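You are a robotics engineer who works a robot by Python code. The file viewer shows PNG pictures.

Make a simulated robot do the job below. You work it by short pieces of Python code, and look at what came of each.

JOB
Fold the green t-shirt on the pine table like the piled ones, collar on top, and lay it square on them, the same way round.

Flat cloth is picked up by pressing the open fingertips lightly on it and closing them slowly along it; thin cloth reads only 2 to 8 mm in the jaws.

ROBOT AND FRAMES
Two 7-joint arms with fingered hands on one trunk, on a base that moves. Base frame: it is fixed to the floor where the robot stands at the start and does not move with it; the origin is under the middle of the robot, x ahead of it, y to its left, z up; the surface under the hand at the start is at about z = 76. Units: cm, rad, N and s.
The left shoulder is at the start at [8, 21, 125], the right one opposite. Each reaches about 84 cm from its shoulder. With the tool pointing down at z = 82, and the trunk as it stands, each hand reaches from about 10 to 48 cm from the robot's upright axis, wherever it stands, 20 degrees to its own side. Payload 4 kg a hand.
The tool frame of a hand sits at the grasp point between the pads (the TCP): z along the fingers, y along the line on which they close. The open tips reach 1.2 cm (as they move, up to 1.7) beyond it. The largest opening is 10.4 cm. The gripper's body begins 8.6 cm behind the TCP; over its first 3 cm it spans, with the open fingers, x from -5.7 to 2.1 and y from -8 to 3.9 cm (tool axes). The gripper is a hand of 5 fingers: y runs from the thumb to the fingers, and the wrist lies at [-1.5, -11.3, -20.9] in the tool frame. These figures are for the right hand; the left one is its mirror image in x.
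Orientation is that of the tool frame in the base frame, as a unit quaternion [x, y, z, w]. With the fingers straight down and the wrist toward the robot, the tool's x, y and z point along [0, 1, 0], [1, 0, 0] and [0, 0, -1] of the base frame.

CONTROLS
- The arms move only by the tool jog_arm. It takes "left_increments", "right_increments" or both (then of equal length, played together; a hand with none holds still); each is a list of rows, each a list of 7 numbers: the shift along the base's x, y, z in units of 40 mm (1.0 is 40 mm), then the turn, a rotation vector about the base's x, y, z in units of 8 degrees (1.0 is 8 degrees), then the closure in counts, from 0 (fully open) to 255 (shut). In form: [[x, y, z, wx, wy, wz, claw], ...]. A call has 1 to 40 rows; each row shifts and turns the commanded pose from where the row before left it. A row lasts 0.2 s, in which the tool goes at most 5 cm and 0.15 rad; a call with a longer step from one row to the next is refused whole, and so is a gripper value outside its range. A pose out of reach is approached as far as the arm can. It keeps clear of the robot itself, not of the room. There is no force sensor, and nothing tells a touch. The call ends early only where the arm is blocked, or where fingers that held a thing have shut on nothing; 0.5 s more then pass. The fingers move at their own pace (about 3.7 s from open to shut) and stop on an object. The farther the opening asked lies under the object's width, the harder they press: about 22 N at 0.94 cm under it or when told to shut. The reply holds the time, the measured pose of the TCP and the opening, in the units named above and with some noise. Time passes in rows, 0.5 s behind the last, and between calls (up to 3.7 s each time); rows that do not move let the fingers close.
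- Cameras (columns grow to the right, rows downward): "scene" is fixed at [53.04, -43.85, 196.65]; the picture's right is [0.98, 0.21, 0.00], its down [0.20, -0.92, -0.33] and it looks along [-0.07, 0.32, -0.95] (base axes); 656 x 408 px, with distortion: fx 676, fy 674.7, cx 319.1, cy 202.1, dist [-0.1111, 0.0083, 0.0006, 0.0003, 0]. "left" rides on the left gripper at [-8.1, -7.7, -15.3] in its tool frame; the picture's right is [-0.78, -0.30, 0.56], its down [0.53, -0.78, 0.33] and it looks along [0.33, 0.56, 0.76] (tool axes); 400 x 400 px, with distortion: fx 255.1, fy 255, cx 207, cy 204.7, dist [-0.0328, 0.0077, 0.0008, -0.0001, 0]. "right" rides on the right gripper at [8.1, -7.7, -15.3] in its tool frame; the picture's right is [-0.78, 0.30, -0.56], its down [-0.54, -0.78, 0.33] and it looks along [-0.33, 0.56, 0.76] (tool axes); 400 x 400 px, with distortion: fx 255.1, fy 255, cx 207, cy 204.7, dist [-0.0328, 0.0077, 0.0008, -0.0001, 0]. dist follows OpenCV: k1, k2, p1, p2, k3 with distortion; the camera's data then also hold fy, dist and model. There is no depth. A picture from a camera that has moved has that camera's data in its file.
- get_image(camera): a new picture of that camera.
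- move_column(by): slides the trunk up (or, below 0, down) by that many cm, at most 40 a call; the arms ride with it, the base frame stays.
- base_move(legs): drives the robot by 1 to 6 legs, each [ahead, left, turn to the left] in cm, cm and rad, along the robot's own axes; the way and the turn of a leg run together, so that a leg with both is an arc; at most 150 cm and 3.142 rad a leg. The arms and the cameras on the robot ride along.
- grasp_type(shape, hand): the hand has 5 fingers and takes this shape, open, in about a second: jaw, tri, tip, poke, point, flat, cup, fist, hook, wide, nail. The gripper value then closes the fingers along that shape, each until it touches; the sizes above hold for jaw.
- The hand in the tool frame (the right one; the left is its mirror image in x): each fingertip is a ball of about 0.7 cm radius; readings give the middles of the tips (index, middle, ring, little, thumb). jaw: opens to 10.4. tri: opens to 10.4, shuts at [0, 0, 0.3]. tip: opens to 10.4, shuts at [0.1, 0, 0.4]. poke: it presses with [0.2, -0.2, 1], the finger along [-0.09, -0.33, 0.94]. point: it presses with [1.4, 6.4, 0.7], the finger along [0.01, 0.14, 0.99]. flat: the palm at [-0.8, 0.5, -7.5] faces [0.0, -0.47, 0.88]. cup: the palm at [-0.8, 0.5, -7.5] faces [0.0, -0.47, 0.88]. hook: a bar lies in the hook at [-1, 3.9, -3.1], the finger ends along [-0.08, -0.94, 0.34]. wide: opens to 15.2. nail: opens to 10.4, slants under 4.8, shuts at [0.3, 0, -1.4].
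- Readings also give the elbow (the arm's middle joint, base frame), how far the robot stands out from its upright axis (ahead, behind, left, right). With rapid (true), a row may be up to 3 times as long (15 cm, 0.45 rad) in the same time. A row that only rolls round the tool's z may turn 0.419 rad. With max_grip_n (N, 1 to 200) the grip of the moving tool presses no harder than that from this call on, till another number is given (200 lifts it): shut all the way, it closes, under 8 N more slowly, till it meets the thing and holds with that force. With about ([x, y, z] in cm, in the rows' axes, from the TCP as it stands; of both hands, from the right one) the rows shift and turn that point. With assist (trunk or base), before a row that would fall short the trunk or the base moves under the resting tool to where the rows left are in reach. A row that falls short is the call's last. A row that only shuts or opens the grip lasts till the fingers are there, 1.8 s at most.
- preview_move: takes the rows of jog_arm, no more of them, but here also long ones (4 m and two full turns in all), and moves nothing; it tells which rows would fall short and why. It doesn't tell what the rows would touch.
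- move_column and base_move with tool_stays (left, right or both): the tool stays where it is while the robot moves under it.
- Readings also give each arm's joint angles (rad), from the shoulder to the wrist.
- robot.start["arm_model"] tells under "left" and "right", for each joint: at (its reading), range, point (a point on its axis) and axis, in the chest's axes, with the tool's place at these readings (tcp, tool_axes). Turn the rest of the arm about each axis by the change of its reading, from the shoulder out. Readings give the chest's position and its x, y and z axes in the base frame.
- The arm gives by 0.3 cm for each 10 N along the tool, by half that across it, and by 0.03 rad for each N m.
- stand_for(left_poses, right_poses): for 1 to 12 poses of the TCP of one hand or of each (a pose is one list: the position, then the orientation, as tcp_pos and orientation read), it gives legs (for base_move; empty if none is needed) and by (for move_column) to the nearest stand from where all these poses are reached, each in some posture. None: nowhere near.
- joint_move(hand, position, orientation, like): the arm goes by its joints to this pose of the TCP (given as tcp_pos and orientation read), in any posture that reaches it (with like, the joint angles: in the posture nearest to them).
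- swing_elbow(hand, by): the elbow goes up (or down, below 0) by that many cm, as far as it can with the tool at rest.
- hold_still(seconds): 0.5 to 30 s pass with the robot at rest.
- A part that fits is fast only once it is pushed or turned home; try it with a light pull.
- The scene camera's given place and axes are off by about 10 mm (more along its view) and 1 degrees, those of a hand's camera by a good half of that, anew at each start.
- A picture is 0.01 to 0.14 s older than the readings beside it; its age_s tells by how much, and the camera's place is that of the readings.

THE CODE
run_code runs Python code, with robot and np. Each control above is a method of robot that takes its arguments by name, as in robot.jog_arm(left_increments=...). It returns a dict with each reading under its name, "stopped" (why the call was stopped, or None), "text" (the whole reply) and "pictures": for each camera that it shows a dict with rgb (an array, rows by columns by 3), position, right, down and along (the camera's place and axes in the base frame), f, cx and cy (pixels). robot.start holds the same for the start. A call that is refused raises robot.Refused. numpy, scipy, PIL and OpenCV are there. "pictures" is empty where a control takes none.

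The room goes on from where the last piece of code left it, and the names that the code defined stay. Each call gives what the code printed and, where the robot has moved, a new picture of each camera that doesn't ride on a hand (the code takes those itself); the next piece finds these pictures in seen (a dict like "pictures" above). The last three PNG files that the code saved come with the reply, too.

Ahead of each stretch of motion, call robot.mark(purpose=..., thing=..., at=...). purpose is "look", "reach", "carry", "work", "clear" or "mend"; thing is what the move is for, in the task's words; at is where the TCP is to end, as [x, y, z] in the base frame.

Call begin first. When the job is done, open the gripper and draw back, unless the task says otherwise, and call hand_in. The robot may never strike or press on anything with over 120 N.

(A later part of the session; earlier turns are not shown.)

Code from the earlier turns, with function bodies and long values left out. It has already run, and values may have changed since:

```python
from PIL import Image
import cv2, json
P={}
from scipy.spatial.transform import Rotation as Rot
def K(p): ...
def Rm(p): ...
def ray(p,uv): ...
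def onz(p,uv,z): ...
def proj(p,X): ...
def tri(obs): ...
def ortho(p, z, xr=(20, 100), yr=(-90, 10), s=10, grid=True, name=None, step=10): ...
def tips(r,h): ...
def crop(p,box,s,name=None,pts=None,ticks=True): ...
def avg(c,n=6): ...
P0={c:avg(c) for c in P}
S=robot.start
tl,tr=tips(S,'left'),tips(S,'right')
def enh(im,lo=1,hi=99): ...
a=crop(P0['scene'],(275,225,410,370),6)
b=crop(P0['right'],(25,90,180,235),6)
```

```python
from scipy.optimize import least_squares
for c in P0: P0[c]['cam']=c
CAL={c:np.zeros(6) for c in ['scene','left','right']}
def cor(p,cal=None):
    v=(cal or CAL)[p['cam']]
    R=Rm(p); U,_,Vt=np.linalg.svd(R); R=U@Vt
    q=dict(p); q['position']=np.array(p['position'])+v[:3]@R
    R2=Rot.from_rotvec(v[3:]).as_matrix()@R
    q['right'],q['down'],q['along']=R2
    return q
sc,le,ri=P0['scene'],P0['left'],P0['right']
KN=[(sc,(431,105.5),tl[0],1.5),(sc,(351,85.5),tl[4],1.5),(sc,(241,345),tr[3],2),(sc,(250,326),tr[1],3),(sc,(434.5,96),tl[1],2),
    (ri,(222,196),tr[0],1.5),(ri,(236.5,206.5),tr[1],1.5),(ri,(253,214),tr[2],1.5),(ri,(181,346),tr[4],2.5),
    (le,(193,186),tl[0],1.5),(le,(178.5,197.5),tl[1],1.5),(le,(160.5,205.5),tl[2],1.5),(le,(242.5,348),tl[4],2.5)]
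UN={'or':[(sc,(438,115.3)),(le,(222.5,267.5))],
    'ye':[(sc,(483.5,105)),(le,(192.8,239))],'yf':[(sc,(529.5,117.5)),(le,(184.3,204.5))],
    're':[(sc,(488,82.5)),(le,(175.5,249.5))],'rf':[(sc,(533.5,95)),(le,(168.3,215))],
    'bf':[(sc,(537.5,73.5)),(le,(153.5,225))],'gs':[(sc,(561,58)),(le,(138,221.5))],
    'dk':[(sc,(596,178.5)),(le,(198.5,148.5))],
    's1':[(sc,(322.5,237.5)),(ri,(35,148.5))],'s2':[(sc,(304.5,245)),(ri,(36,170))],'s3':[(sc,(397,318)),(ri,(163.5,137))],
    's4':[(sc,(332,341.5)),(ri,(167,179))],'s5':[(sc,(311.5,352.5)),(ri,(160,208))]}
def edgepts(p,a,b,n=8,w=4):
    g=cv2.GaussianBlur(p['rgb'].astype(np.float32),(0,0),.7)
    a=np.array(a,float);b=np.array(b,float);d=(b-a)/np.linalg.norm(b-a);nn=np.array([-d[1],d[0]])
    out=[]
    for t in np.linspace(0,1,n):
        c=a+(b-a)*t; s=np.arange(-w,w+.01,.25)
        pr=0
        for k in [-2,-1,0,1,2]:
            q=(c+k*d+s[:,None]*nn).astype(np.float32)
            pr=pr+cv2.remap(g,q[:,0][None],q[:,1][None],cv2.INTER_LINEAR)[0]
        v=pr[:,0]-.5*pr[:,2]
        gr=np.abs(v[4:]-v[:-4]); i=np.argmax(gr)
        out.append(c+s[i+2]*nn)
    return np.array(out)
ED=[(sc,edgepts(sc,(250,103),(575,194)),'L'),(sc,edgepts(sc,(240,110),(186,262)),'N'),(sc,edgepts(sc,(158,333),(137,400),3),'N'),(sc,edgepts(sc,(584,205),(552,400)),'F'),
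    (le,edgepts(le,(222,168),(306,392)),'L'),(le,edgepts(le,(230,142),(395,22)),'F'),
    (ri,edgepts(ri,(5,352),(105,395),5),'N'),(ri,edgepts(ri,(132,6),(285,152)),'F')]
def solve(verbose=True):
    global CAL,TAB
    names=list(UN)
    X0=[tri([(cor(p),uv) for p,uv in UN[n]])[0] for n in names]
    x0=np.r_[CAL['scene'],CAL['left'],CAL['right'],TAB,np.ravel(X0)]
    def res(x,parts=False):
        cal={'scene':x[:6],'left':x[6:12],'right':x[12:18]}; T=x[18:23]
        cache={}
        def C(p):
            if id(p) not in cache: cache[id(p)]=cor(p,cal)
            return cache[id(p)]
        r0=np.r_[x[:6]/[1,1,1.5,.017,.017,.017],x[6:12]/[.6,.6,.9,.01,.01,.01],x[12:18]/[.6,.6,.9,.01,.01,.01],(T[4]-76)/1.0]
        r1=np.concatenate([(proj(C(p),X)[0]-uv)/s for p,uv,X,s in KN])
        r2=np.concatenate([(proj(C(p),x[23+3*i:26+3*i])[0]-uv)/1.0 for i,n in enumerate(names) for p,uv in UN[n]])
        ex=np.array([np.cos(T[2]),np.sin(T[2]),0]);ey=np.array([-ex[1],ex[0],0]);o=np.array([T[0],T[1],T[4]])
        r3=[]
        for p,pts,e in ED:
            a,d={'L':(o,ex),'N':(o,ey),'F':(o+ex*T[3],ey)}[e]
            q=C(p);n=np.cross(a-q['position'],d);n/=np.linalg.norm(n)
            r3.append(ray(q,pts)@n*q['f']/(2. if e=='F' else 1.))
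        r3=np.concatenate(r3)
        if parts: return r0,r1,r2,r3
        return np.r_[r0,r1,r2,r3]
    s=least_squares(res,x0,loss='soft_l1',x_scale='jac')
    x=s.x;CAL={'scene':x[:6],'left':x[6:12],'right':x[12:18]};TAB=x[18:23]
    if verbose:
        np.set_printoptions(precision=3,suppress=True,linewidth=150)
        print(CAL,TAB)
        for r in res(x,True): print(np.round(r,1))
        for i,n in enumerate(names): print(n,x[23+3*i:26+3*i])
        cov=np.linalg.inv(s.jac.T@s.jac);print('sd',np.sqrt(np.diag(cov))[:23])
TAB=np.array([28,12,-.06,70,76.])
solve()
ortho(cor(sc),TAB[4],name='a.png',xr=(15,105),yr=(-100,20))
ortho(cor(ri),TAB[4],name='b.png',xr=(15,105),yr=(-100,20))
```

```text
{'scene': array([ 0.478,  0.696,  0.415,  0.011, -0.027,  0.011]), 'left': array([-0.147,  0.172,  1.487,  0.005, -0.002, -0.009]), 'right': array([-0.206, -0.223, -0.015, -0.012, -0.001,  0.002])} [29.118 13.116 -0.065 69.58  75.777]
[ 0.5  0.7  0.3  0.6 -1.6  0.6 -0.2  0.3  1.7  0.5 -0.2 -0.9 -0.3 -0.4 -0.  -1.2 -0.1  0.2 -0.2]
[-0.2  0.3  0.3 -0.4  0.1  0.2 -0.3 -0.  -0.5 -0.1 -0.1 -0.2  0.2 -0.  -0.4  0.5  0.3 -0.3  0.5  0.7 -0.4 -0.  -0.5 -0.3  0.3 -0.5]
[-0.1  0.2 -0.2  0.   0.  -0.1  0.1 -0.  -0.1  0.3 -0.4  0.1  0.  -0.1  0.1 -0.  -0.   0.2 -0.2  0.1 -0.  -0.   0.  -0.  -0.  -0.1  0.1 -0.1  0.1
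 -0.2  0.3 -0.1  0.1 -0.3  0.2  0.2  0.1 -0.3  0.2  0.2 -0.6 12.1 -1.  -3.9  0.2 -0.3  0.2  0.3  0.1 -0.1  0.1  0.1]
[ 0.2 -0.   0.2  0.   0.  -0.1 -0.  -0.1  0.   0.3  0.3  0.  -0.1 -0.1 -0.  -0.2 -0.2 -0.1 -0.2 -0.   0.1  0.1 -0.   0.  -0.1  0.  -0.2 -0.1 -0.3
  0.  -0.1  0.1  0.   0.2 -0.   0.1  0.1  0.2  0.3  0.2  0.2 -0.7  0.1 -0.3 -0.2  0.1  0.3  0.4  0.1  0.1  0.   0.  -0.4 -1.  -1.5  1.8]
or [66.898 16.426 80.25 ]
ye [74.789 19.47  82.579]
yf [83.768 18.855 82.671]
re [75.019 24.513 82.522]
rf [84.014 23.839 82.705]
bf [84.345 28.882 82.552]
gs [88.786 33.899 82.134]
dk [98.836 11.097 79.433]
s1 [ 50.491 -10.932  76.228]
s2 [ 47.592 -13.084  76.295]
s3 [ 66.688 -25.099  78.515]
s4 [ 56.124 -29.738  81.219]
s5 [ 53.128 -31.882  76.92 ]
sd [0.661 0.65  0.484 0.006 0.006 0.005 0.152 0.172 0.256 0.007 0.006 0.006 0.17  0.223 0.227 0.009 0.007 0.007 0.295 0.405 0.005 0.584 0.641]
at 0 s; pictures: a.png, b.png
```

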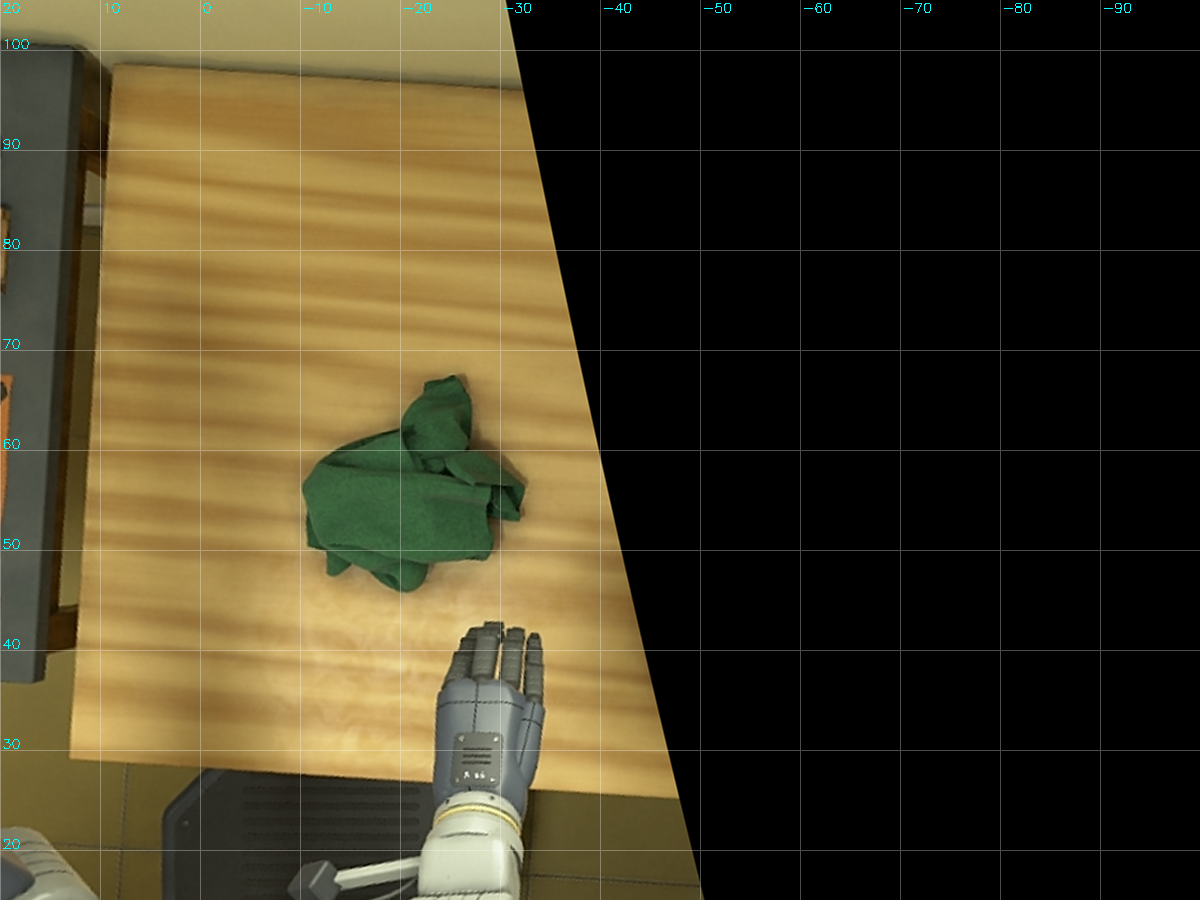

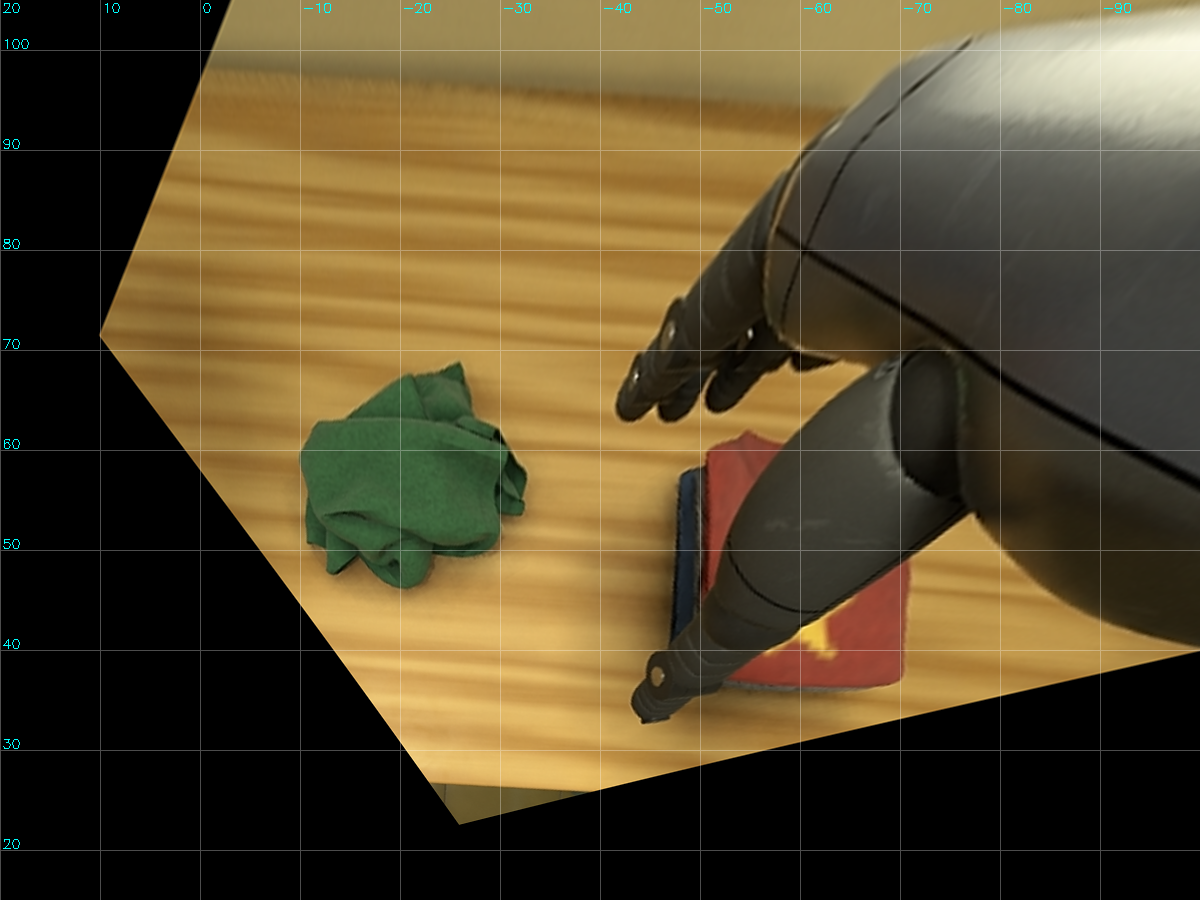

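```python
UN.pop('s3'); solve(False); print(TAB)
AM=S['arm_model']
def fk(h,q,full=False):
    m=AM[h];R=np.eye(3);t=np.zeros(3);pts=[];axs=[]
    for i in range(7):
        a=np.array(m['axis'][i]);a/=np.linalg.norm(a);p=np.array(m['point'][i])
        pts.append(R@p+t);axs.append(R@a)
        Ri=Rot.from_rotvec(a*(q[i]-m['at'][i])).as_matrix()
        t=t+R@(p-Ri@p);R=R@Ri
    T=np.array(m['tool_axes']).T
    if full: return R@np.array(m['tcp'])+t,R@T,np.array(pts),np.array(axs)
    return R@np.array(m['tcp'])+t,R@T
def ik(h,pos,R,q0=None,chest=(0,0,125),it=80):
    m=AM[h];lo,hi=np.array(m['range']).T;lo=lo+.04;hi=hi-.04
    q=np.array(q0 if q0 is not None else m['at'],float);tp=np.array(pos)-np.array(chest)
    for k in range(it):
        p,Rc,pts,axs=fk(h,q,True)
        e=np.r_[tp-p,20*Rot.from_matrix(R@Rc.T).as_rotvec()]
        if np.linalg.norm(e)<.03:break
        J=np.vstack([np.cross(axs,p-pts).T,20*axs.T])
        dq=J.T@np.linalg.solve(J@J.T+4*np.eye(6),e)
        bad=((q<=lo)&(dq<0))|((q>=hi)&(dq>0))
        if bad.any():
            J[:,bad]=0;dq=J.T@np.linalg.solve(J@J.T+4*np.eye(6),e)
        dq*=min(1,.3/np.abs(dq).max());q=np.clip(q+dq,lo,hi)
    return q,np.linalg.norm(e),pts[3]+np.array(chest)
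R0=np.array([[0,1,0],[1,0,0],[0,0,-1.]]).T
def ori(yaw=0,pitch=0,roll=0):
    # yaw about base z (deg); pitch>0 points the fingers forward (away from wrist); roll about hand's forward axis
    return Rot.from_euler('z',yaw,degrees=True).as_matrix()@Rot.from_euler('y',-pitch,degrees=True).as_matrix()@Rot.from_euler('x',roll,degrees=True).as_matrix()@R0
qr=np.array([0.3,0.6,-0.3,1.5,0.2,-1.0,0.1])
for cz in [125,115,108]:
  for pitch in [0,20]:
    print('chest',cz,'pitch',pitch)
    for yaw in [0,45,90,-45]:
        row=''
        for y in [10,-5,-20,-35]:
            ok=[x for x in range(20,85,4) if min(ik('right',[x,y,77],ori(yaw,pitch),q0,(0,0,cz))[1] for q0 in [None])<.2]
            row+=f' y={y}:{(min(ok),max(ok)) if ok else None}'
        print('  yaw',yaw,row)
print(onz(cor(sc),[(135,123),(204,137),(220,163),(48,215),(52,243),(110,232),(130,172)],22))
```

```text
[29.043 13.139 -0.064 69.647 75.67 ]
chest 125 pitch 0
  yaw 0  y=10:(20, 60) y=-5:(20, 68) y=-20:(36, 72) y=-35:(20, 68)
  yaw 45  y=10:(20, 60) y=-5:(28, 64) y=-20:(28, 64) y=-35:(20, 60)
  yaw 90  y=10:(20, 56) y=-5:(20, 56) y=-20:(20, 56) y=-35:(28, 52)
  yaw -45  y=10:(20, 52) y=-5:(24, 64) y=-20:(32, 68) y=-35:(20, 68)
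chest 125 pitch 20
  yaw 0  y=10:(20, 64) y=-5:(40, 72) y=-20:(44, 76) y=-35:(20, 72)
  yaw 45  y=10:(20, 64) y=-5:(36, 68) y=-20:(20, 68) y=-35:(28, 60)
  yaw 90  y=10:(20, 52) y=-5:(20, 56) y=-20:(20, 52) y=-35:(24, 44)
  yaw -45  y=10:(20, 44) y=-5:(28, 64) y=-20:(32, 68) y=-35:(20, 68)
chest 115 pitch 0
  yaw 0  y=10:(20, 68) y=-5:(20, 72) y=-20:(32, 76) y=-35:(20, 72)
  yaw 45  y=10:(20, 68) y=-5:(24, 68) y=-20:(28, 68) y=-35:(32, 64)
  yaw 90  y=10:(20, 60) y=-5:(20, 60) y=-20:(20, 60) y=-35:(28, 56)
  yaw -45  y=10:(20, 60) y=-5:(32, 68) y=-20:(24, 72) y=-35:(20, 72)
chest 115 pitch 20
  yaw 0  y=10:(20, 72) y=-5:(28, 76) y=-20:(20, 80) y=-35:(20, 76)
  yaw 45  y=10:(20, 72) y=-5:(36, 72) y=-20:(20, 72) y=-35:(32, 64)
  yaw 90  y=10:(20, 60) y=-5:(20, 60) y=-20:(20, 56) y=-35:(20, 52)
  yaw -45  y=10:(20, 56) y=-5:(36, 68) y=-20:(36, 72) y=-35:(20, 76)
chest 108 pitch 0
  yaw 0  y=10:(20, 68) y=-5:(24, 76) y=-20:(32, 76) y=-35:(24, 76)
  yaw 45  y=10:(20, 68) y=-5:(24, 72) y=-20:(32, 72) y=-35:(32, 68)
  yaw 90  y=10:(20, 60) y=-5:(20, 64) y=-20:(20, 64) y=-35:(28, 56)
  yaw -45  y=10:(20, 60) y=-5:(28, 68) y=-20:(36, 72) y=-35:(24, 72)
chest 108 pitch 20
  yaw 0  y=10:(20, 72) y=-5:(28, 80) y=-20:(20, 80) y=-35:(20, 80)
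  yaw 45  y=10:(20, 72) y=-5:(32, 76) y=-20:(20, 72) y=-35:(32, 68)
  yaw 90  y=10:(20, 60) y=-5:(20, 64) y=-20:(28, 60) y=-35:(20, 52)
  yaw -45  y=10:(20, 60) y=-5:(36, 72) y=-20:(36, 76) y=-35:(20, 76)
[[-10.02   24.813  22.   ]
 [ 10.29   25.043  22.   ]
 [ 16.752  18.476  22.   ]
 [-25.012  -6.764  22.   ]
 [-21.271 -13.974  22.   ]
 [ -6.846  -7.431  22.   ]
 [ -6.811  10.273  22.   ]]
at 0 s; pictures: none, as the robot has not moved
```

```python
ST=S
def upd(r,show=True):
    global ST
    ST=r
    if show:
        print('t',r['t'],'stopped',r['stopped'])
        for h in ['left','right']: print(h,r[h+'_tcp_pos'],r[h+'_orientation'],'gap',r[h+'_finger_gap'],'q',r[h+'_joint angles'],'elb',r[h+'_elbow'])
        print('base',r['robot x, y, heading'],'chest',r['chest position'])
    return r
def snap(c,n=4):
    p=avg(c,n);p['cam']=c;return p
def big(p,name,s=2.5):
    Image.fromarray(cv2.resize(p['rgb'],None,fx=s,fy=s,interpolation=cv2.INTER_CUBIC)).save(name)
robot.mark(purpose='reach',thing='green t-shirt',at=[41,-48.5,101])
r=upd(robot.base_move(legs=[[3,-17,0]]))
print(r['text'])
P1={c:snap(c) for c in ['scene','left','right']}
big(P1['left'],'a.png');big(P1['right'],'b.png')
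ortho(cor(P1['right']),80,name='c.png',xr=(25,70),yr=(-80,-35),s=20,step=5)
```

```text
t 2.1 stopped None
left [59.43, -14.52, 110.74] [0.708, 0.707, 0.0, -0.001] gap 10.36 q [-0.827, 1.091, 0.595, 1.503, -0.726, -1.703, -0.054] elb [27.6, -15.7, 109.7]
right [40.95, -48.48, 100.99] [0.707, 0.707, 0.001, -0.002] gap 10.36 q [1.543, 0.602, -1.129, 2.255, 0.723, -1.717, 0.106] elb [9.6, -54.3, 99.8]
base [2.91, -16.9, 0.0] chest [3.24, -17.13, 125.02]
t: 2.1
left_tcp_pos: [59.43, -14.52, 110.74]
left_orientation: [0.708, 0.707, 0.0, -0.001]
left_finger_gap: 10.36
left_shape: jaw
left_fingertips: [[-0.54, 5.76, 0.36], [1.16, 5.9, 0.37], [2.82, 6.07, -0.04], [4.26, 5.69, -1.84], [0.01, -5.89, 0.27]]
left_joint angles: [-0.827, 1.091, 0.595, 1.503, -0.726, -1.703, -0.054]
left_elbow: [27.6, -15.7, 109.7]
right_tcp_pos: [40.95, -48.48, 100.99]
right_orientation: [0.707, 0.707, 0.001, -0.002]
right_finger_gap: 10.36
right_shape: jaw
right_fingertips: [[0.65, 5.79, 0.32], [-1.16, 5.89, 0.42], [-2.77, 5.9, 0.08], [-4.27, 5.72, -1.88], [-0.05, -5.94, 0.1]]
right_joint angles: [1.543, 0.602, -1.129, 2.255, 0.723, -1.717, 0.106]
right_elbow: [9.6, -54.3, 99.8]
trunk travel left (down, up): [-62.5, 21.5]
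robot x, y, heading: [2.91, -16.9, 0.0]
stands out: [64.0, 27.0, 30.0, 45.0]
chest position: [3.24, -17.13, 125.02]
chest axes: [[1.0, 0.0, -0.0022], [0.0, 1.0, 0.0017], [0.0022, -0.0017, 1.0]]
at 2 s; pictures: scene, a.png, b.png, c.png
```

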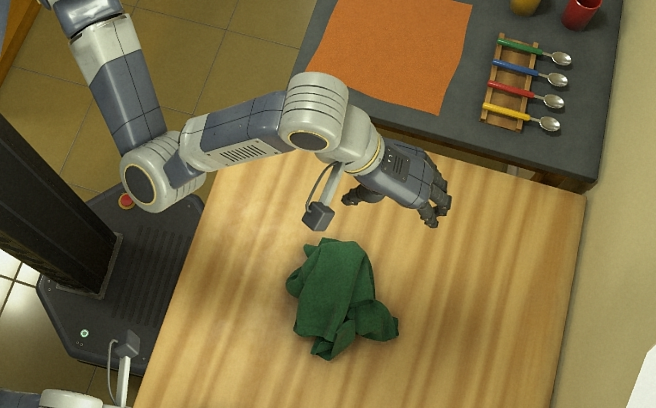

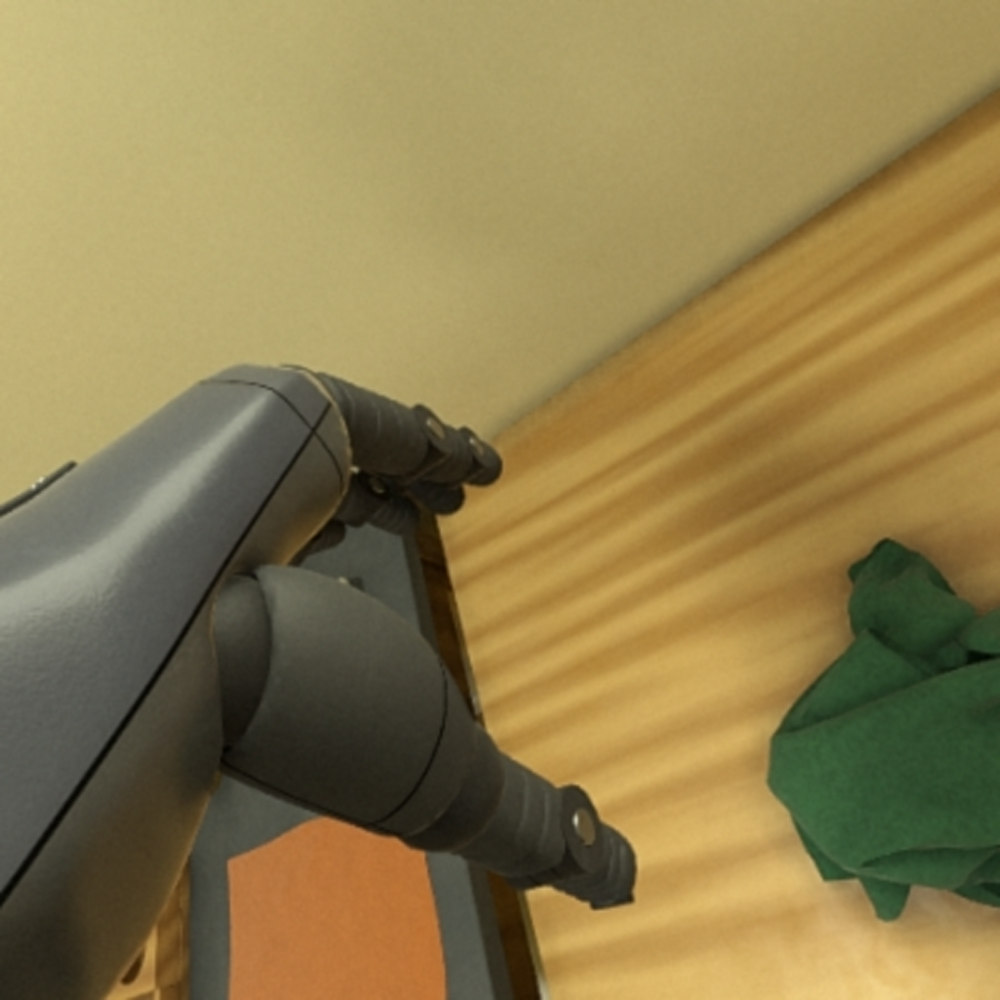

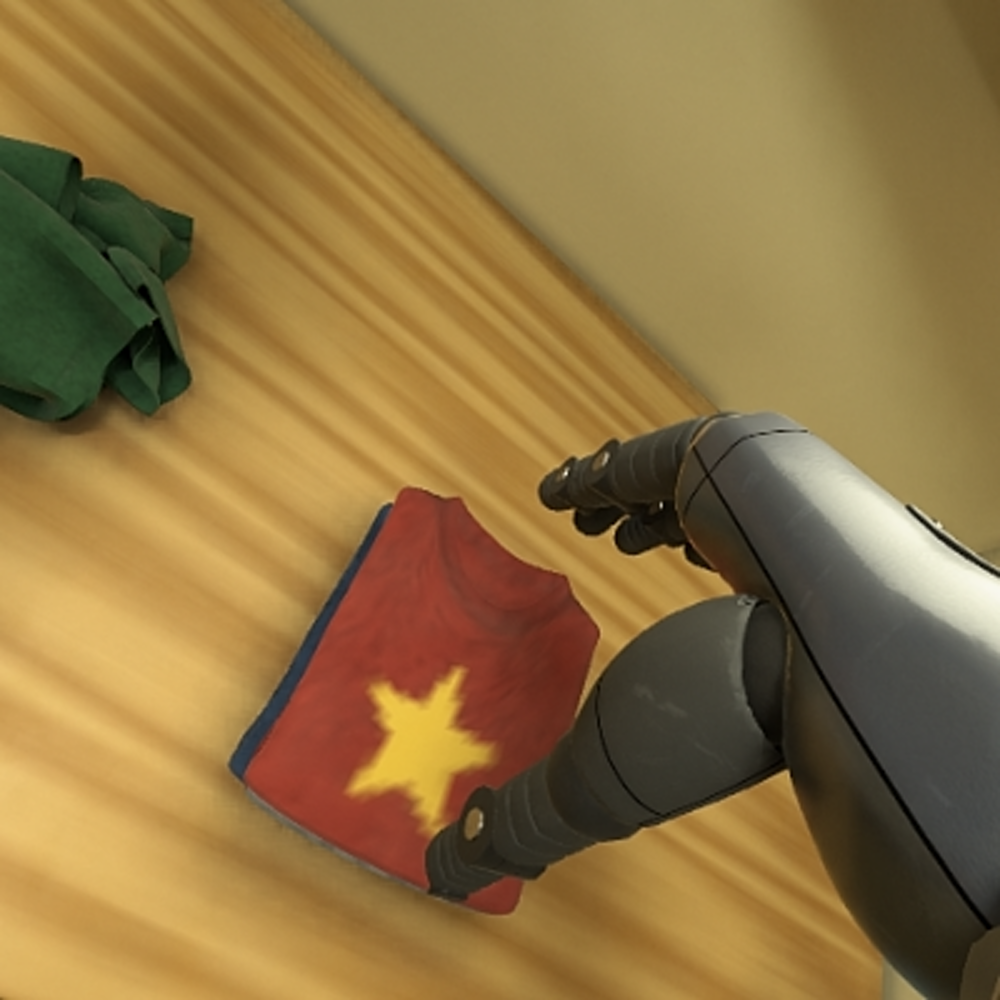

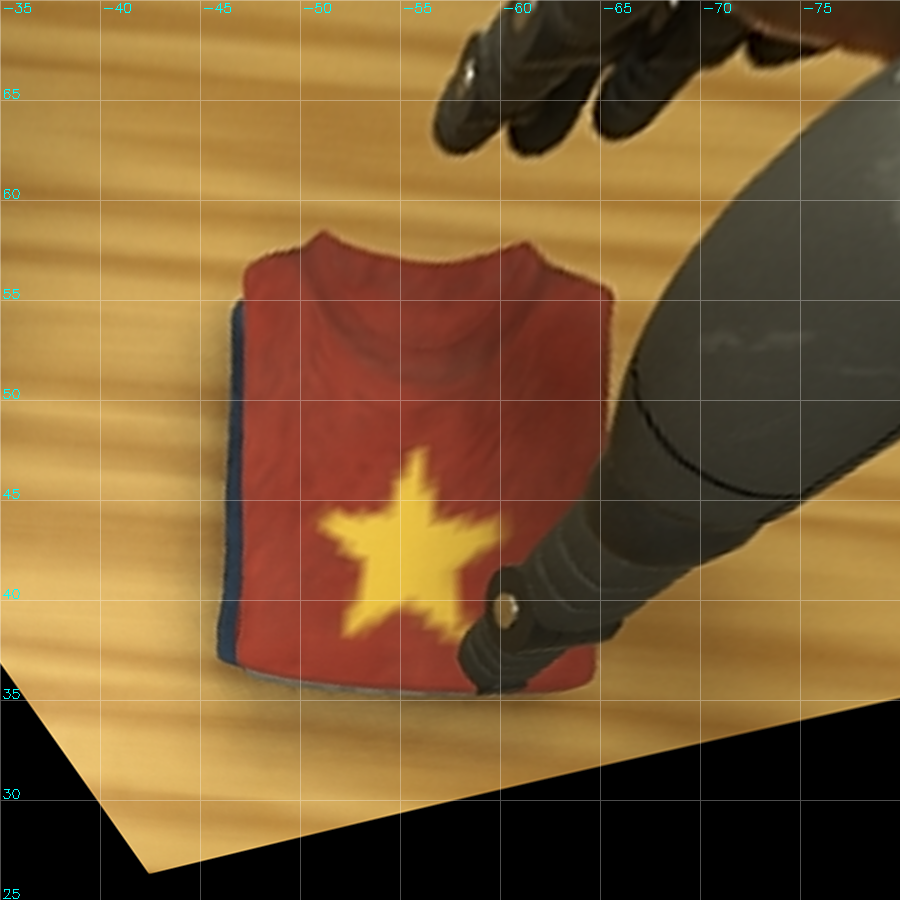

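```python
a=crop(P0['right'],(190,220,310,385),6);b=crop(P1['right'],(85,190,245,370),6)[:990]
Image.fromarray(np.hstack([np.pad(a,((0,90),(0,0),(0,0))),crop(P1['right'],(85,190,245,370),6)])).save('a.png')
def enh2(im,g=1.0):
    f=im.astype(np.float32); m=(f[...,1]>f[...,0]*1.1)
    v=f.sum(2); a,b=np.percentile(v[m],[.5,99.7]); o=np.clip((v-a*.8)/(b-a*.8),0,1)**g*255
    out=im.copy(); out[m]=np.stack([o*.85,o,o*.85],-1)[m].astype(np.uint8); return out
P1={c:snap(c,16) for c in ['scene','left','right']}
a=enh2(crop(P1['right'],(0,45,90,180),8),1.5);b=enh2(crop(P1['left'],(300,205,400,375),6),1.5)
Image.fromarray(np.hstack([a,np.pad(b,((0,60),(0,0),(0,0)))])).save('b.png')
Image.fromarray(enh2(crop(P1['scene'],(275,228,410,368),8),2)).save('c.png')
```

```text
at 2 s; pictures: a.png, b.png, c.png
```

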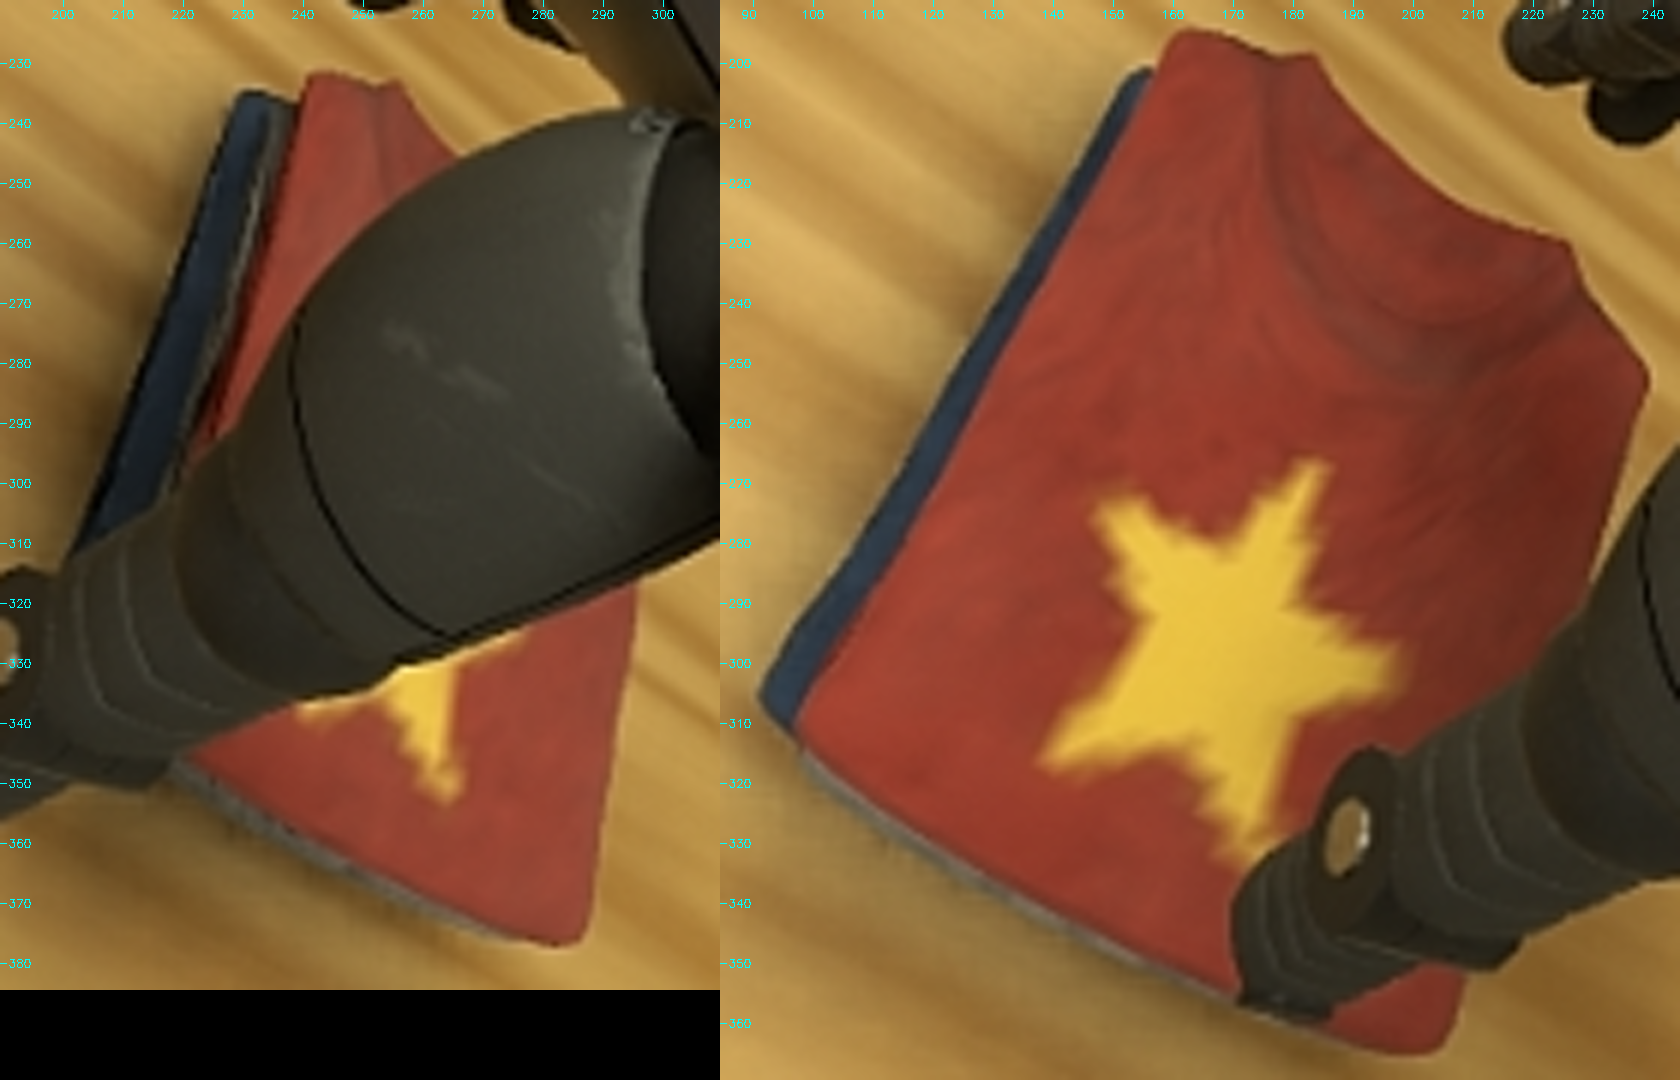

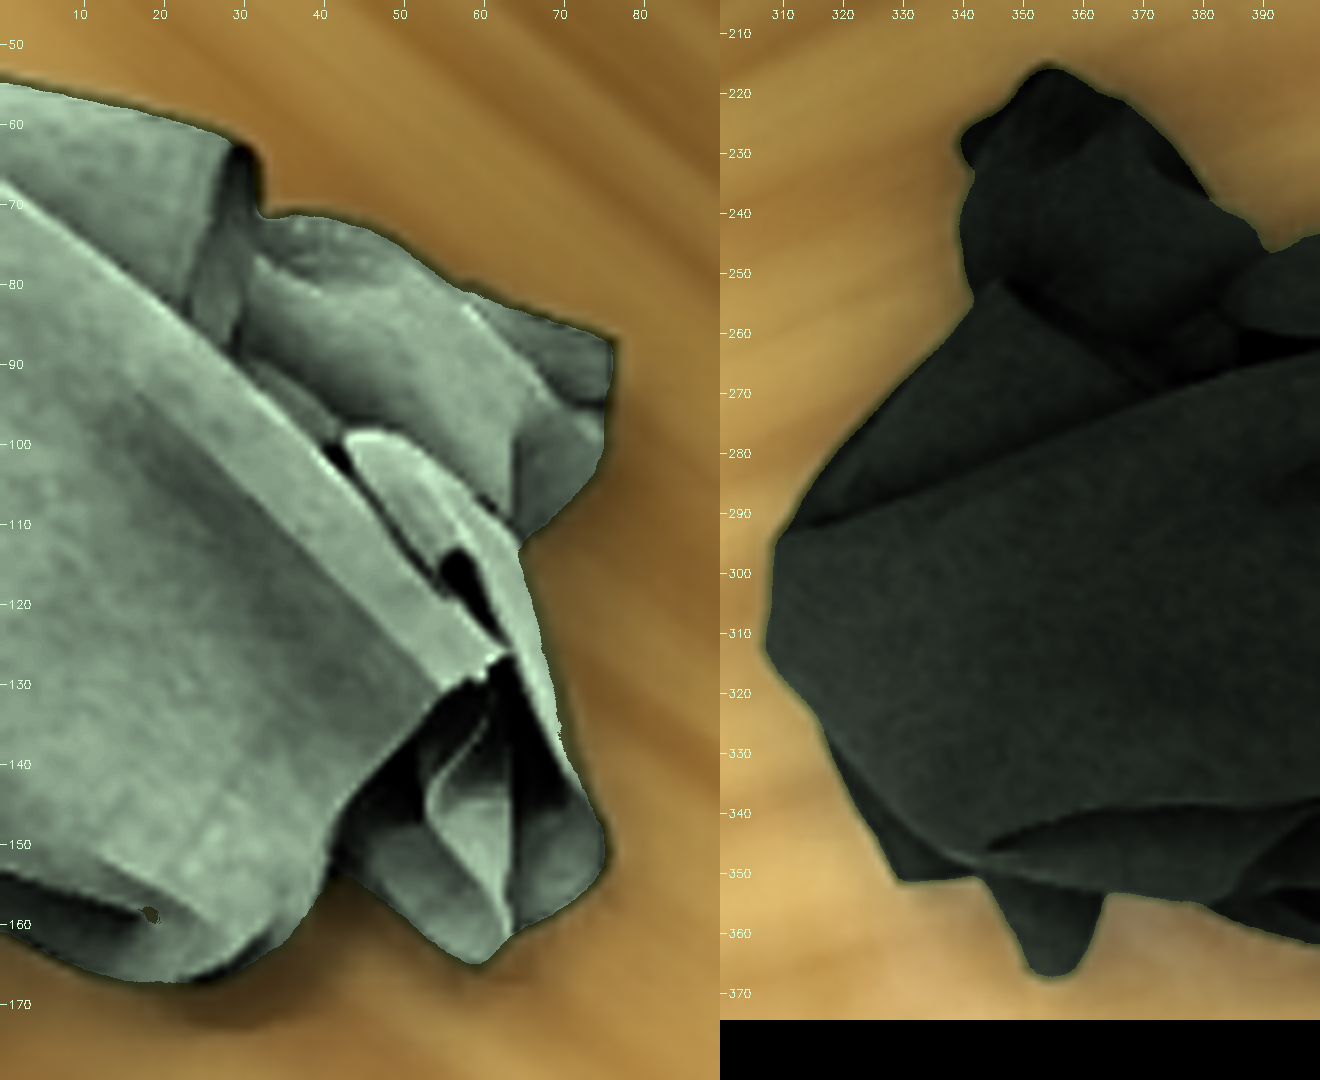

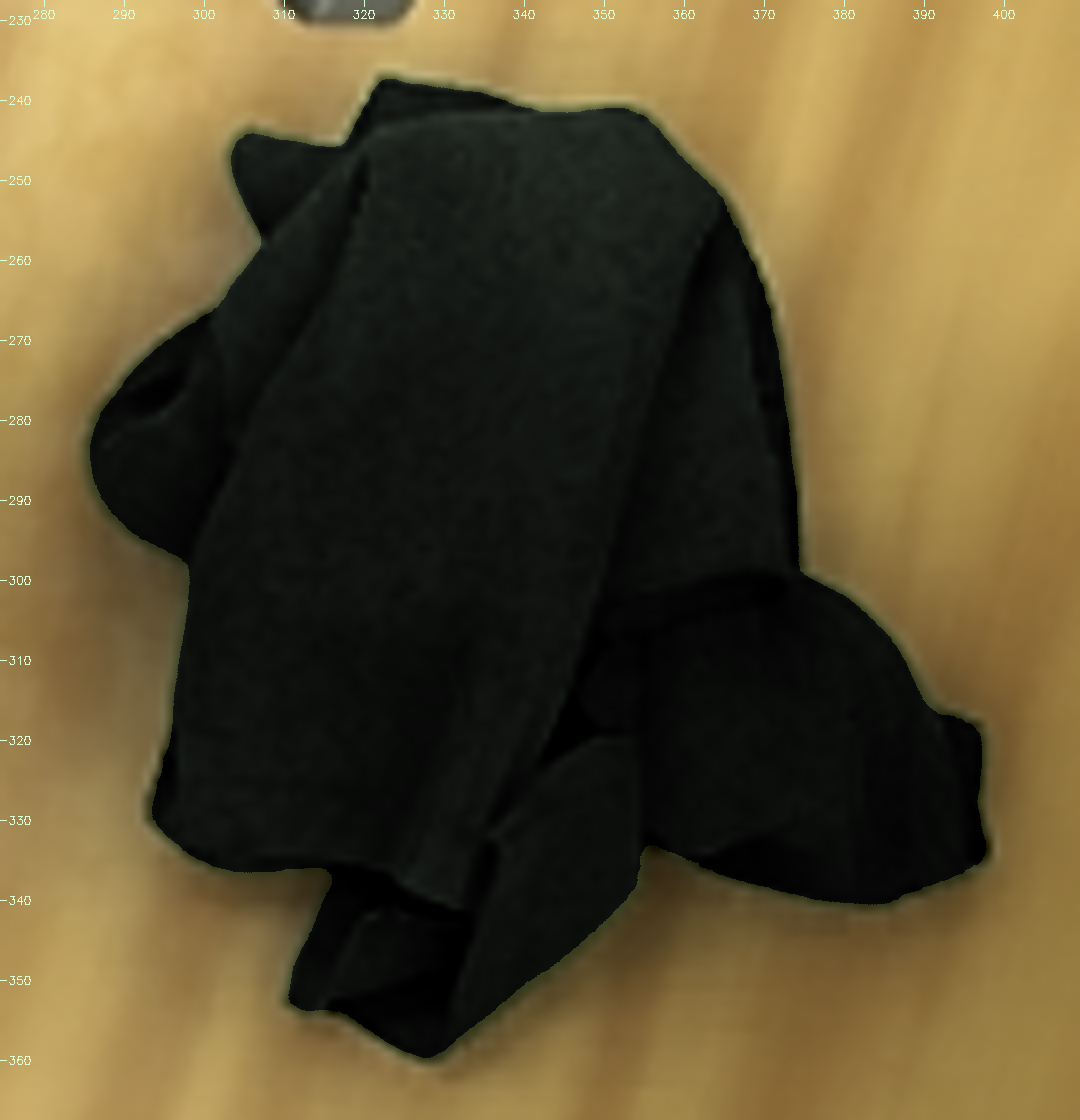

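```python
def gmask(im):
    f=im.astype(np.float32); return (f[...,1]>f[...,0]*1.25)&(f[...,1]>f[...,2]*1.12)&(f[...,1]<190)
def E(p,g=1.2):
    im=p['rgb'];f=im.astype(np.float32);m=gmask(im)
    if m.sum()<50: return p
    mi=cv2.erode(m.astype(np.uint8),np.ones((3,3)))>0
    v=f[...,1]*.7+f[...,0]*.3;a,b=np.percentile(v[mi],[1,99.8]);o=np.clip((v-a*.8)/(b-a*.8),0,1)**g*255
    out=im.copy();out[m]=np.stack([o*.8,o,o*.85],-1)[m].astype(np.uint8)
    q=dict(p);q['rgb']=out;return q
sc1,le1,ri1=P1['scene'],P1['left'],P1['right']
UN['s1'].append((le1,(329.5,351.5)));UN['s2'].append((le1,(355,366.5)))
UN['s4'].append((ri1,(63,126.5)));UN['s5'].append((ri1,(59.5,164.5)))
UN['p1']=[(ri,(255.5,233)),(ri1,(183,198.5))];UN['p2']=[(ri,(285,376)),(ri1,(203.5,364))];UN['p3']=[(ri,(230,235)),(ri1,(154,201.5))]
UN['p4']=[(ri,(242,232)),(ri1,(161,195))]
UN['s6']=[(sc,(372,299.5)),(ri1,(29.5,62.5)),(le1,(346.5,251)),(ri,(141,125.5))]
UN['s7']=[(sc,(398,334.5)),(ri1,(76.5,87)),(ri,(163.5,137)),(le1,(354.5,215.5))]
tl1=tips(ST,'left')
ED+= [(le1,edgepts(le1,(208,168),(395,39)),'F'),(le1,edgepts(le1,(180,222),(192,275),4,3),'L'),(ri1,edgepts(ri1,(120,5),(280,157)),'F')]
solve()
a=crop(E(P1['scene']),(275,228,410,368),7);b=crop(E(P1['left']),(300,205,400,375),6)
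Image.fromarray(np.hstack([a,b[:980]])).save('a.png')
```

```text
{'scene': array([ 0.572,  0.654,  0.247,  0.011, -0.027,  0.012]), 'left': array([-0.159,  0.2  ,  1.542,  0.005, -0.002, -0.009]), 'right': array([-0.25 , -0.334,  0.003, -0.007, -0.004, -0.   ])} [29.05  13.168 -0.064 69.721 75.61 ]
[ 0.6  0.7  0.2  0.7 -1.6  0.7 -0.3  0.3  1.7  0.5 -0.2 -0.9 -0.4 -0.6  0.  -0.7 -0.4 -0.  -0.4]
[-0.3  0.3  0.3 -0.4  0.1 -0.  -0.3 -0.2 -0.5 -0.1 -0.3 -0.3  0.  -0.1 -0.6  0.4  0.4 -0.1  0.6  0.5 -0.4 -0.2 -0.6 -0.4  0.5 -0.4]
[-0.   0.1 -0.1  0.   0.  -0.1  0.1 -0.  -0.1  0.3 -0.4  0.1  0.  -0.   0.  -0.  -0.   0.2 -0.2  0.1  0.   0.  -0.1  0.  -0.  -0.1  0.1 -0.   0.1
 -0.1  0.2 -0.   0.  -0.2 -0.2 -0.1  0.3 -0.2 -0.   0.1  0.4  0.3 -0.7  0.4  0.3  0.2  0.6 -0.1 -0.7  0.3 -0.1  0.2 -0.1  0.1  0.  -0.2  0.  -0.
 -0.   0.   0.  -0.  -0.   0.  -0.1  0.1  0.  -0.1 -0.1  0.2  0.1 -0.2  0.7 -0.3  0.3  0.2  0.1  1.2  0.4 -0.1 -0.8  1.  -0.2  0.1 -0.2 -0.6 -0.4
 -0.2]
[ 0.3  0.1  0.3  0.1  0.1  0.   0.1  0.  -0.   0.3  0.3 -0.  -0.1 -0.2 -0.  -0.2 -0.1 -0.1 -0.2  0.   0.2  0.2  0.1  0.1 -0.   0.1 -0.1  0.  -0.2
  0.1 -0.1  0.  -0.   0.1 -0.2  0.2  0.2  0.2  0.3  0.3  0.3 -0.7  0.1 -0.  -0.   0.1  0.1  0.1  0.2  0.2  0.1  0.1 -0.4 -1.  -1.5  1.8 -0.   0.
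 -0.1 -0.2 -0.9 -1.2  0.2  0.3 -0.5 -0.1 -0.3 -0.2  0.2  0.1 -0.3 -1.  -1.2  1.8  0.2  0. ]
or [66.894 16.408 80.279]
ye [74.79  19.466 82.582]
yf [83.785 18.871 82.645]
re [75.01  24.494 82.547]
rf [84.021 23.846 82.695]
bf [84.342 28.879 82.556]
gs [88.78  33.895 82.14 ]
dk [98.888 11.128 79.375]
s1 [ 50.5   -11.049  76.346]
s2 [ 47.607 -13.262  76.412]
s4 [ 56.197 -29.889  81.245]
s5 [ 53.144 -32.001  76.787]
p1 [ 57.838 -50.849  80.836]
p2 [ 35.897 -63.727  81.037]
p3 [ 56.226 -47.294  77.438]
p4 [ 55.446 -46.987  81.718]
s6 [ 61.347 -21.513  82.499]
s7 [ 67.174 -25.859  77.352]
sd [0.614 0.602 0.352 0.006 0.006 0.004 0.135 0.151 0.2   0.006 0.005 0.005 0.155 0.166 0.201 0.006 0.006 0.004 0.271 0.271 0.005 0.374 0.413]
at 2 s; pictures: a.png
```

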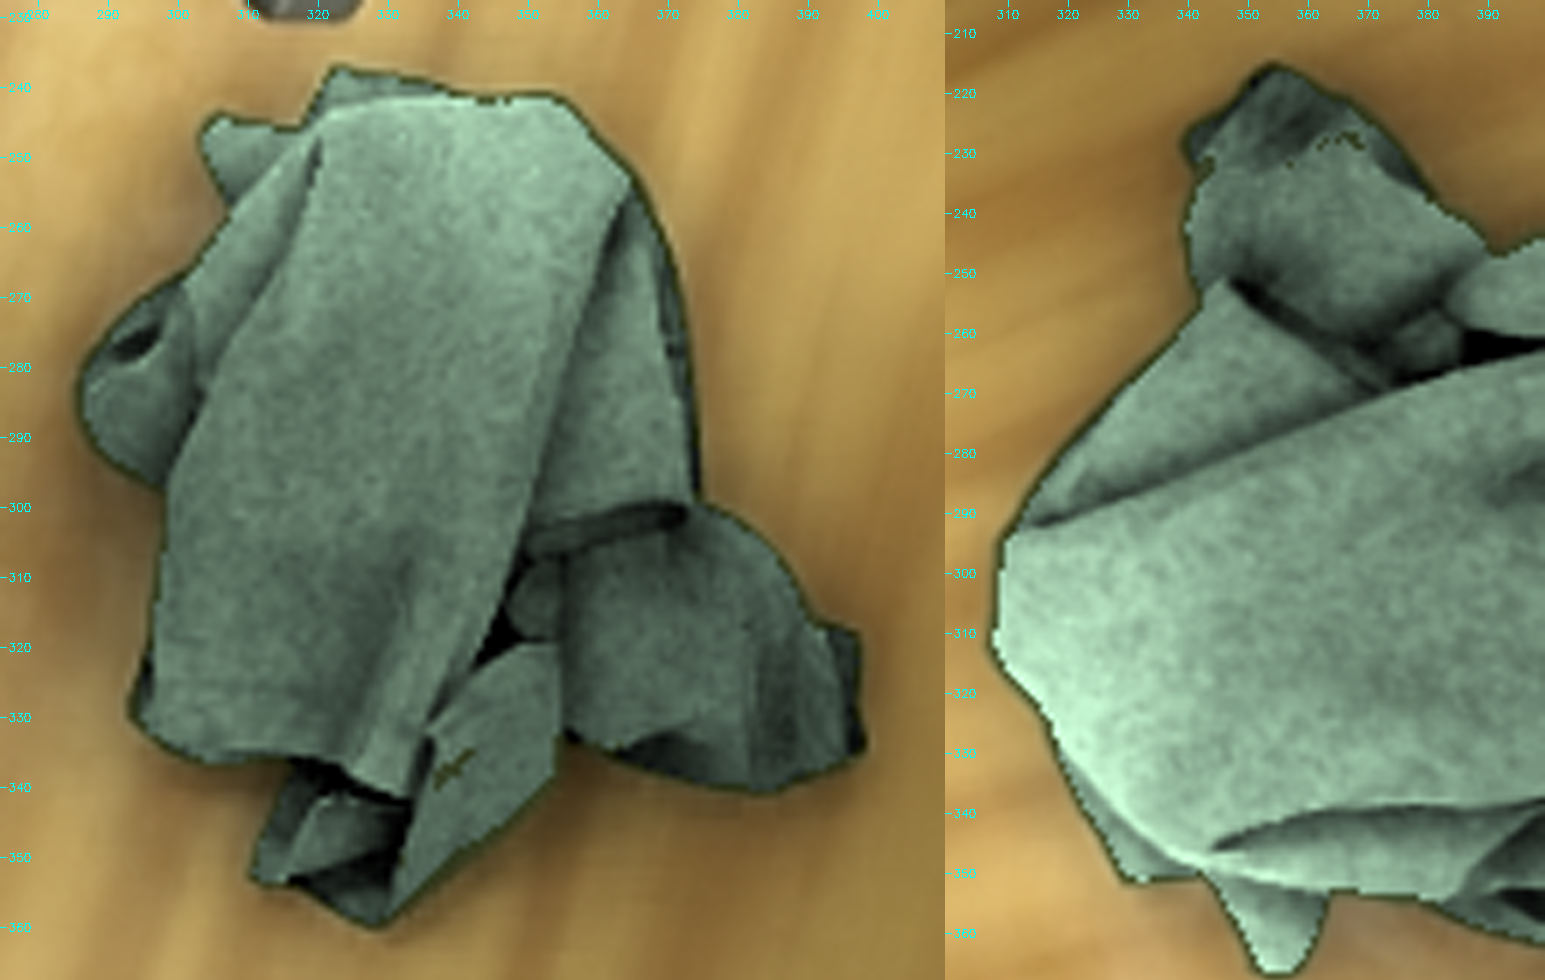

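```python
from scipy.interpolate import PchipInterpolator, CubicHermiteSpline
CMD={h:dict(p=np.array(ST[h+'_tcp_pos']),R=Rot.from_quat(ST[h+'_orientation']).as_matrix(),c=0.) for h in ['left','right']}
def sync(*hs):
    for h in hs or ['left','right']:
        CMD[h]['p']=np.array(ST[h+'_tcp_pos']);CMD[h]['R']=Rot.from_quat(ST[h+'_orientation']).as_matrix()
def claw(g): return float(np.clip(255*(1-g/10.4),0,255))
def ypr(R):
    y,p,r=Rot.from_matrix(R@R0.T).as_euler('ZYX',degrees=True);return np.array([y,-p,r])
def plan(h,wps,ns):
    # wps: list of (pos or None, (yaw,pitch,roll) or None, claw or None); ns rows per segment
    c=CMD[h];V=[np.r_[c['p'],ypr(c['R'])]];C=[];cl=c['c']
    for w,n in zip(wps,ns):
        v=V[-1].copy()
        if w[0] is not None: v[:3]=w[0]
        if len(w)>1 and w[1] is not None: v[3:]=list(w[1])+[0]*(3-len(w[1]))
        if len(w)>2 and w[2] is not None: cl=w[2]
        V.append(v);C+=[cl]*n
    T=np.r_[0,np.cumsum(ns)].astype(float);V=np.array(V)
    D=PchipInterpolator(T,V).derivative()(T)
    D[0]=.35*(V[1]-V[0])/ns[0];D[-1]=.25*(V[-1]-V[-2])/ns[-1]
    X=CubicHermiteSpline(T,V,D)(np.arange(1,int(T[-1])+1))
    rows=[];p=c['p'];R=c['R'];poses=[]
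    for x,k in zip(X,C):
        Rn=ori(*x[3:]);rows.append(list((x[:3]-p)/4)+list(Rot.from_matrix(Rn@R.T).as_rotvec(degrees=True)/8)+[int(round(k))]);p=x[:3];R=Rn;poses.append((p,R,k))
    return [[float(a) for a in r[:6]]+[r[6]] for r in rows],poses
def go(ns,L=None,R=None,dry=False,show=True,**kw):
    a={};ps={}
    for h,w in [('left',L),('right',R)]:
        if w is not None:
            a[h+'_increments'],ps[h]=plan(h,w,ns)
            A=np.array(a[h+'_increments']);ms=np.linalg.norm(A[:,:3],axis=1).max()*4;mr=np.linalg.norm(A[:,3:6],axis=1).max()*8
            if dry or ((ms>5 or mr>8.59) and not kw.get('rapid')): print(h,'rows',len(A),'max step',round(ms,2),'cm',round(mr,2),'deg')
    if dry:
        r=robot.preview_move(**a);print(r['text']);return r
    r=robot.jog_arm(**a,**kw);upd(r,show)
    for h in ps:
        CMD[h]=dict(p=ps[h][-1][0],R=ps[h][-1][1],c=ps[h][-1][2])
        err=np.array(r[h+'_tcp_pos'])-CMD[h]['p']
        if show: print(h,'err',np.round(err,2),'ypr',np.round(ypr(Rot.from_quat(r[h+'_orientation']).as_matrix()),1))
    if r['stopped']: print(r['text']);sync(*ps)
    return r
mv=dict(ns=[12],L=[([50,2,100],(-55,0),claw(7))],R=[([54,-29,91],(10,0),claw(7))])
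go(**mv,dry=True)
```

```text
left rows 12 max step 2.45 cm 6.15 deg
right rows 12 max step 2.86 cm 1.12 deg
every row is in reach
left fingertips at the last pose, as now bent (base frame): [[52.7, -3.0, 99.8], [54.2, -2.1, 99.7], [55.6, -1.2, 100.1], [56.7, -0.1, 102.0], [46.5, 6.9, 99.9]]
right fingertips at the last pose, as now bent (base frame): [[59.5, -27.3, 90.8], [59.9, -29.0, 90.7], [60.2, -30.6, 91.1], [60.3, -32.1, 93.0], [48.1, -29.9, 90.9]]
at 2 s; pictures: scene
```

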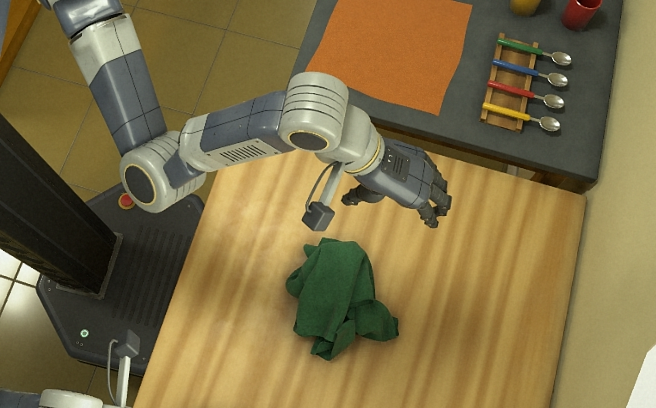

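```python
robot.mark(purpose='reach',thing='green t-shirt',at=[55,-28,81])
go([11],L=[([50,2,100],(-55,0),claw(7))],R=[([52,-35,90],(10,0),claw(7))])
P2={c:snap(c,8) for c in ['scene','left','right']}
big(E(P2['left']),'a.png');big(E(P2['right']),'b.png',3)
print(ST['right_fingertips'])
```

```text
t 5.6 stopped None
left [49.83, 2.14, 100.1] [0.953, 0.302, -0.001, 0.001] gap 7.13 q [-0.642, 1.213, 1.421, 1.785, -0.602, -2.021, -1.822] elb [32.2, -14.2, 114.1]
right [51.9, -34.92, 90.02] [0.644, 0.765, 0.001, 0.001] gap 7.11 q [1.04, 0.518, -1.323, 1.854, 0.361, -1.314, 0.278] elb [16.6, -51.4, 98.6]
base [2.9, -16.89, 0.0] chest [3.27, -16.99, 124.93]
left err [-0.17  0.14  0.1 ] ypr [-54.8   0.1  -0.1]
right err [-0.1   0.08  0.02] ypr [ 9.8  0.2 -0. ]
[[0.62, 4.2, 0.42], [-1.13, 4.19, 0.39], [-2.65, 4.31, -0.01], [-4.25, 4.46, -1.26], [-0.06, -4.31, 0.36]]
at 6 s; pictures: scene, a.png, b.png
```

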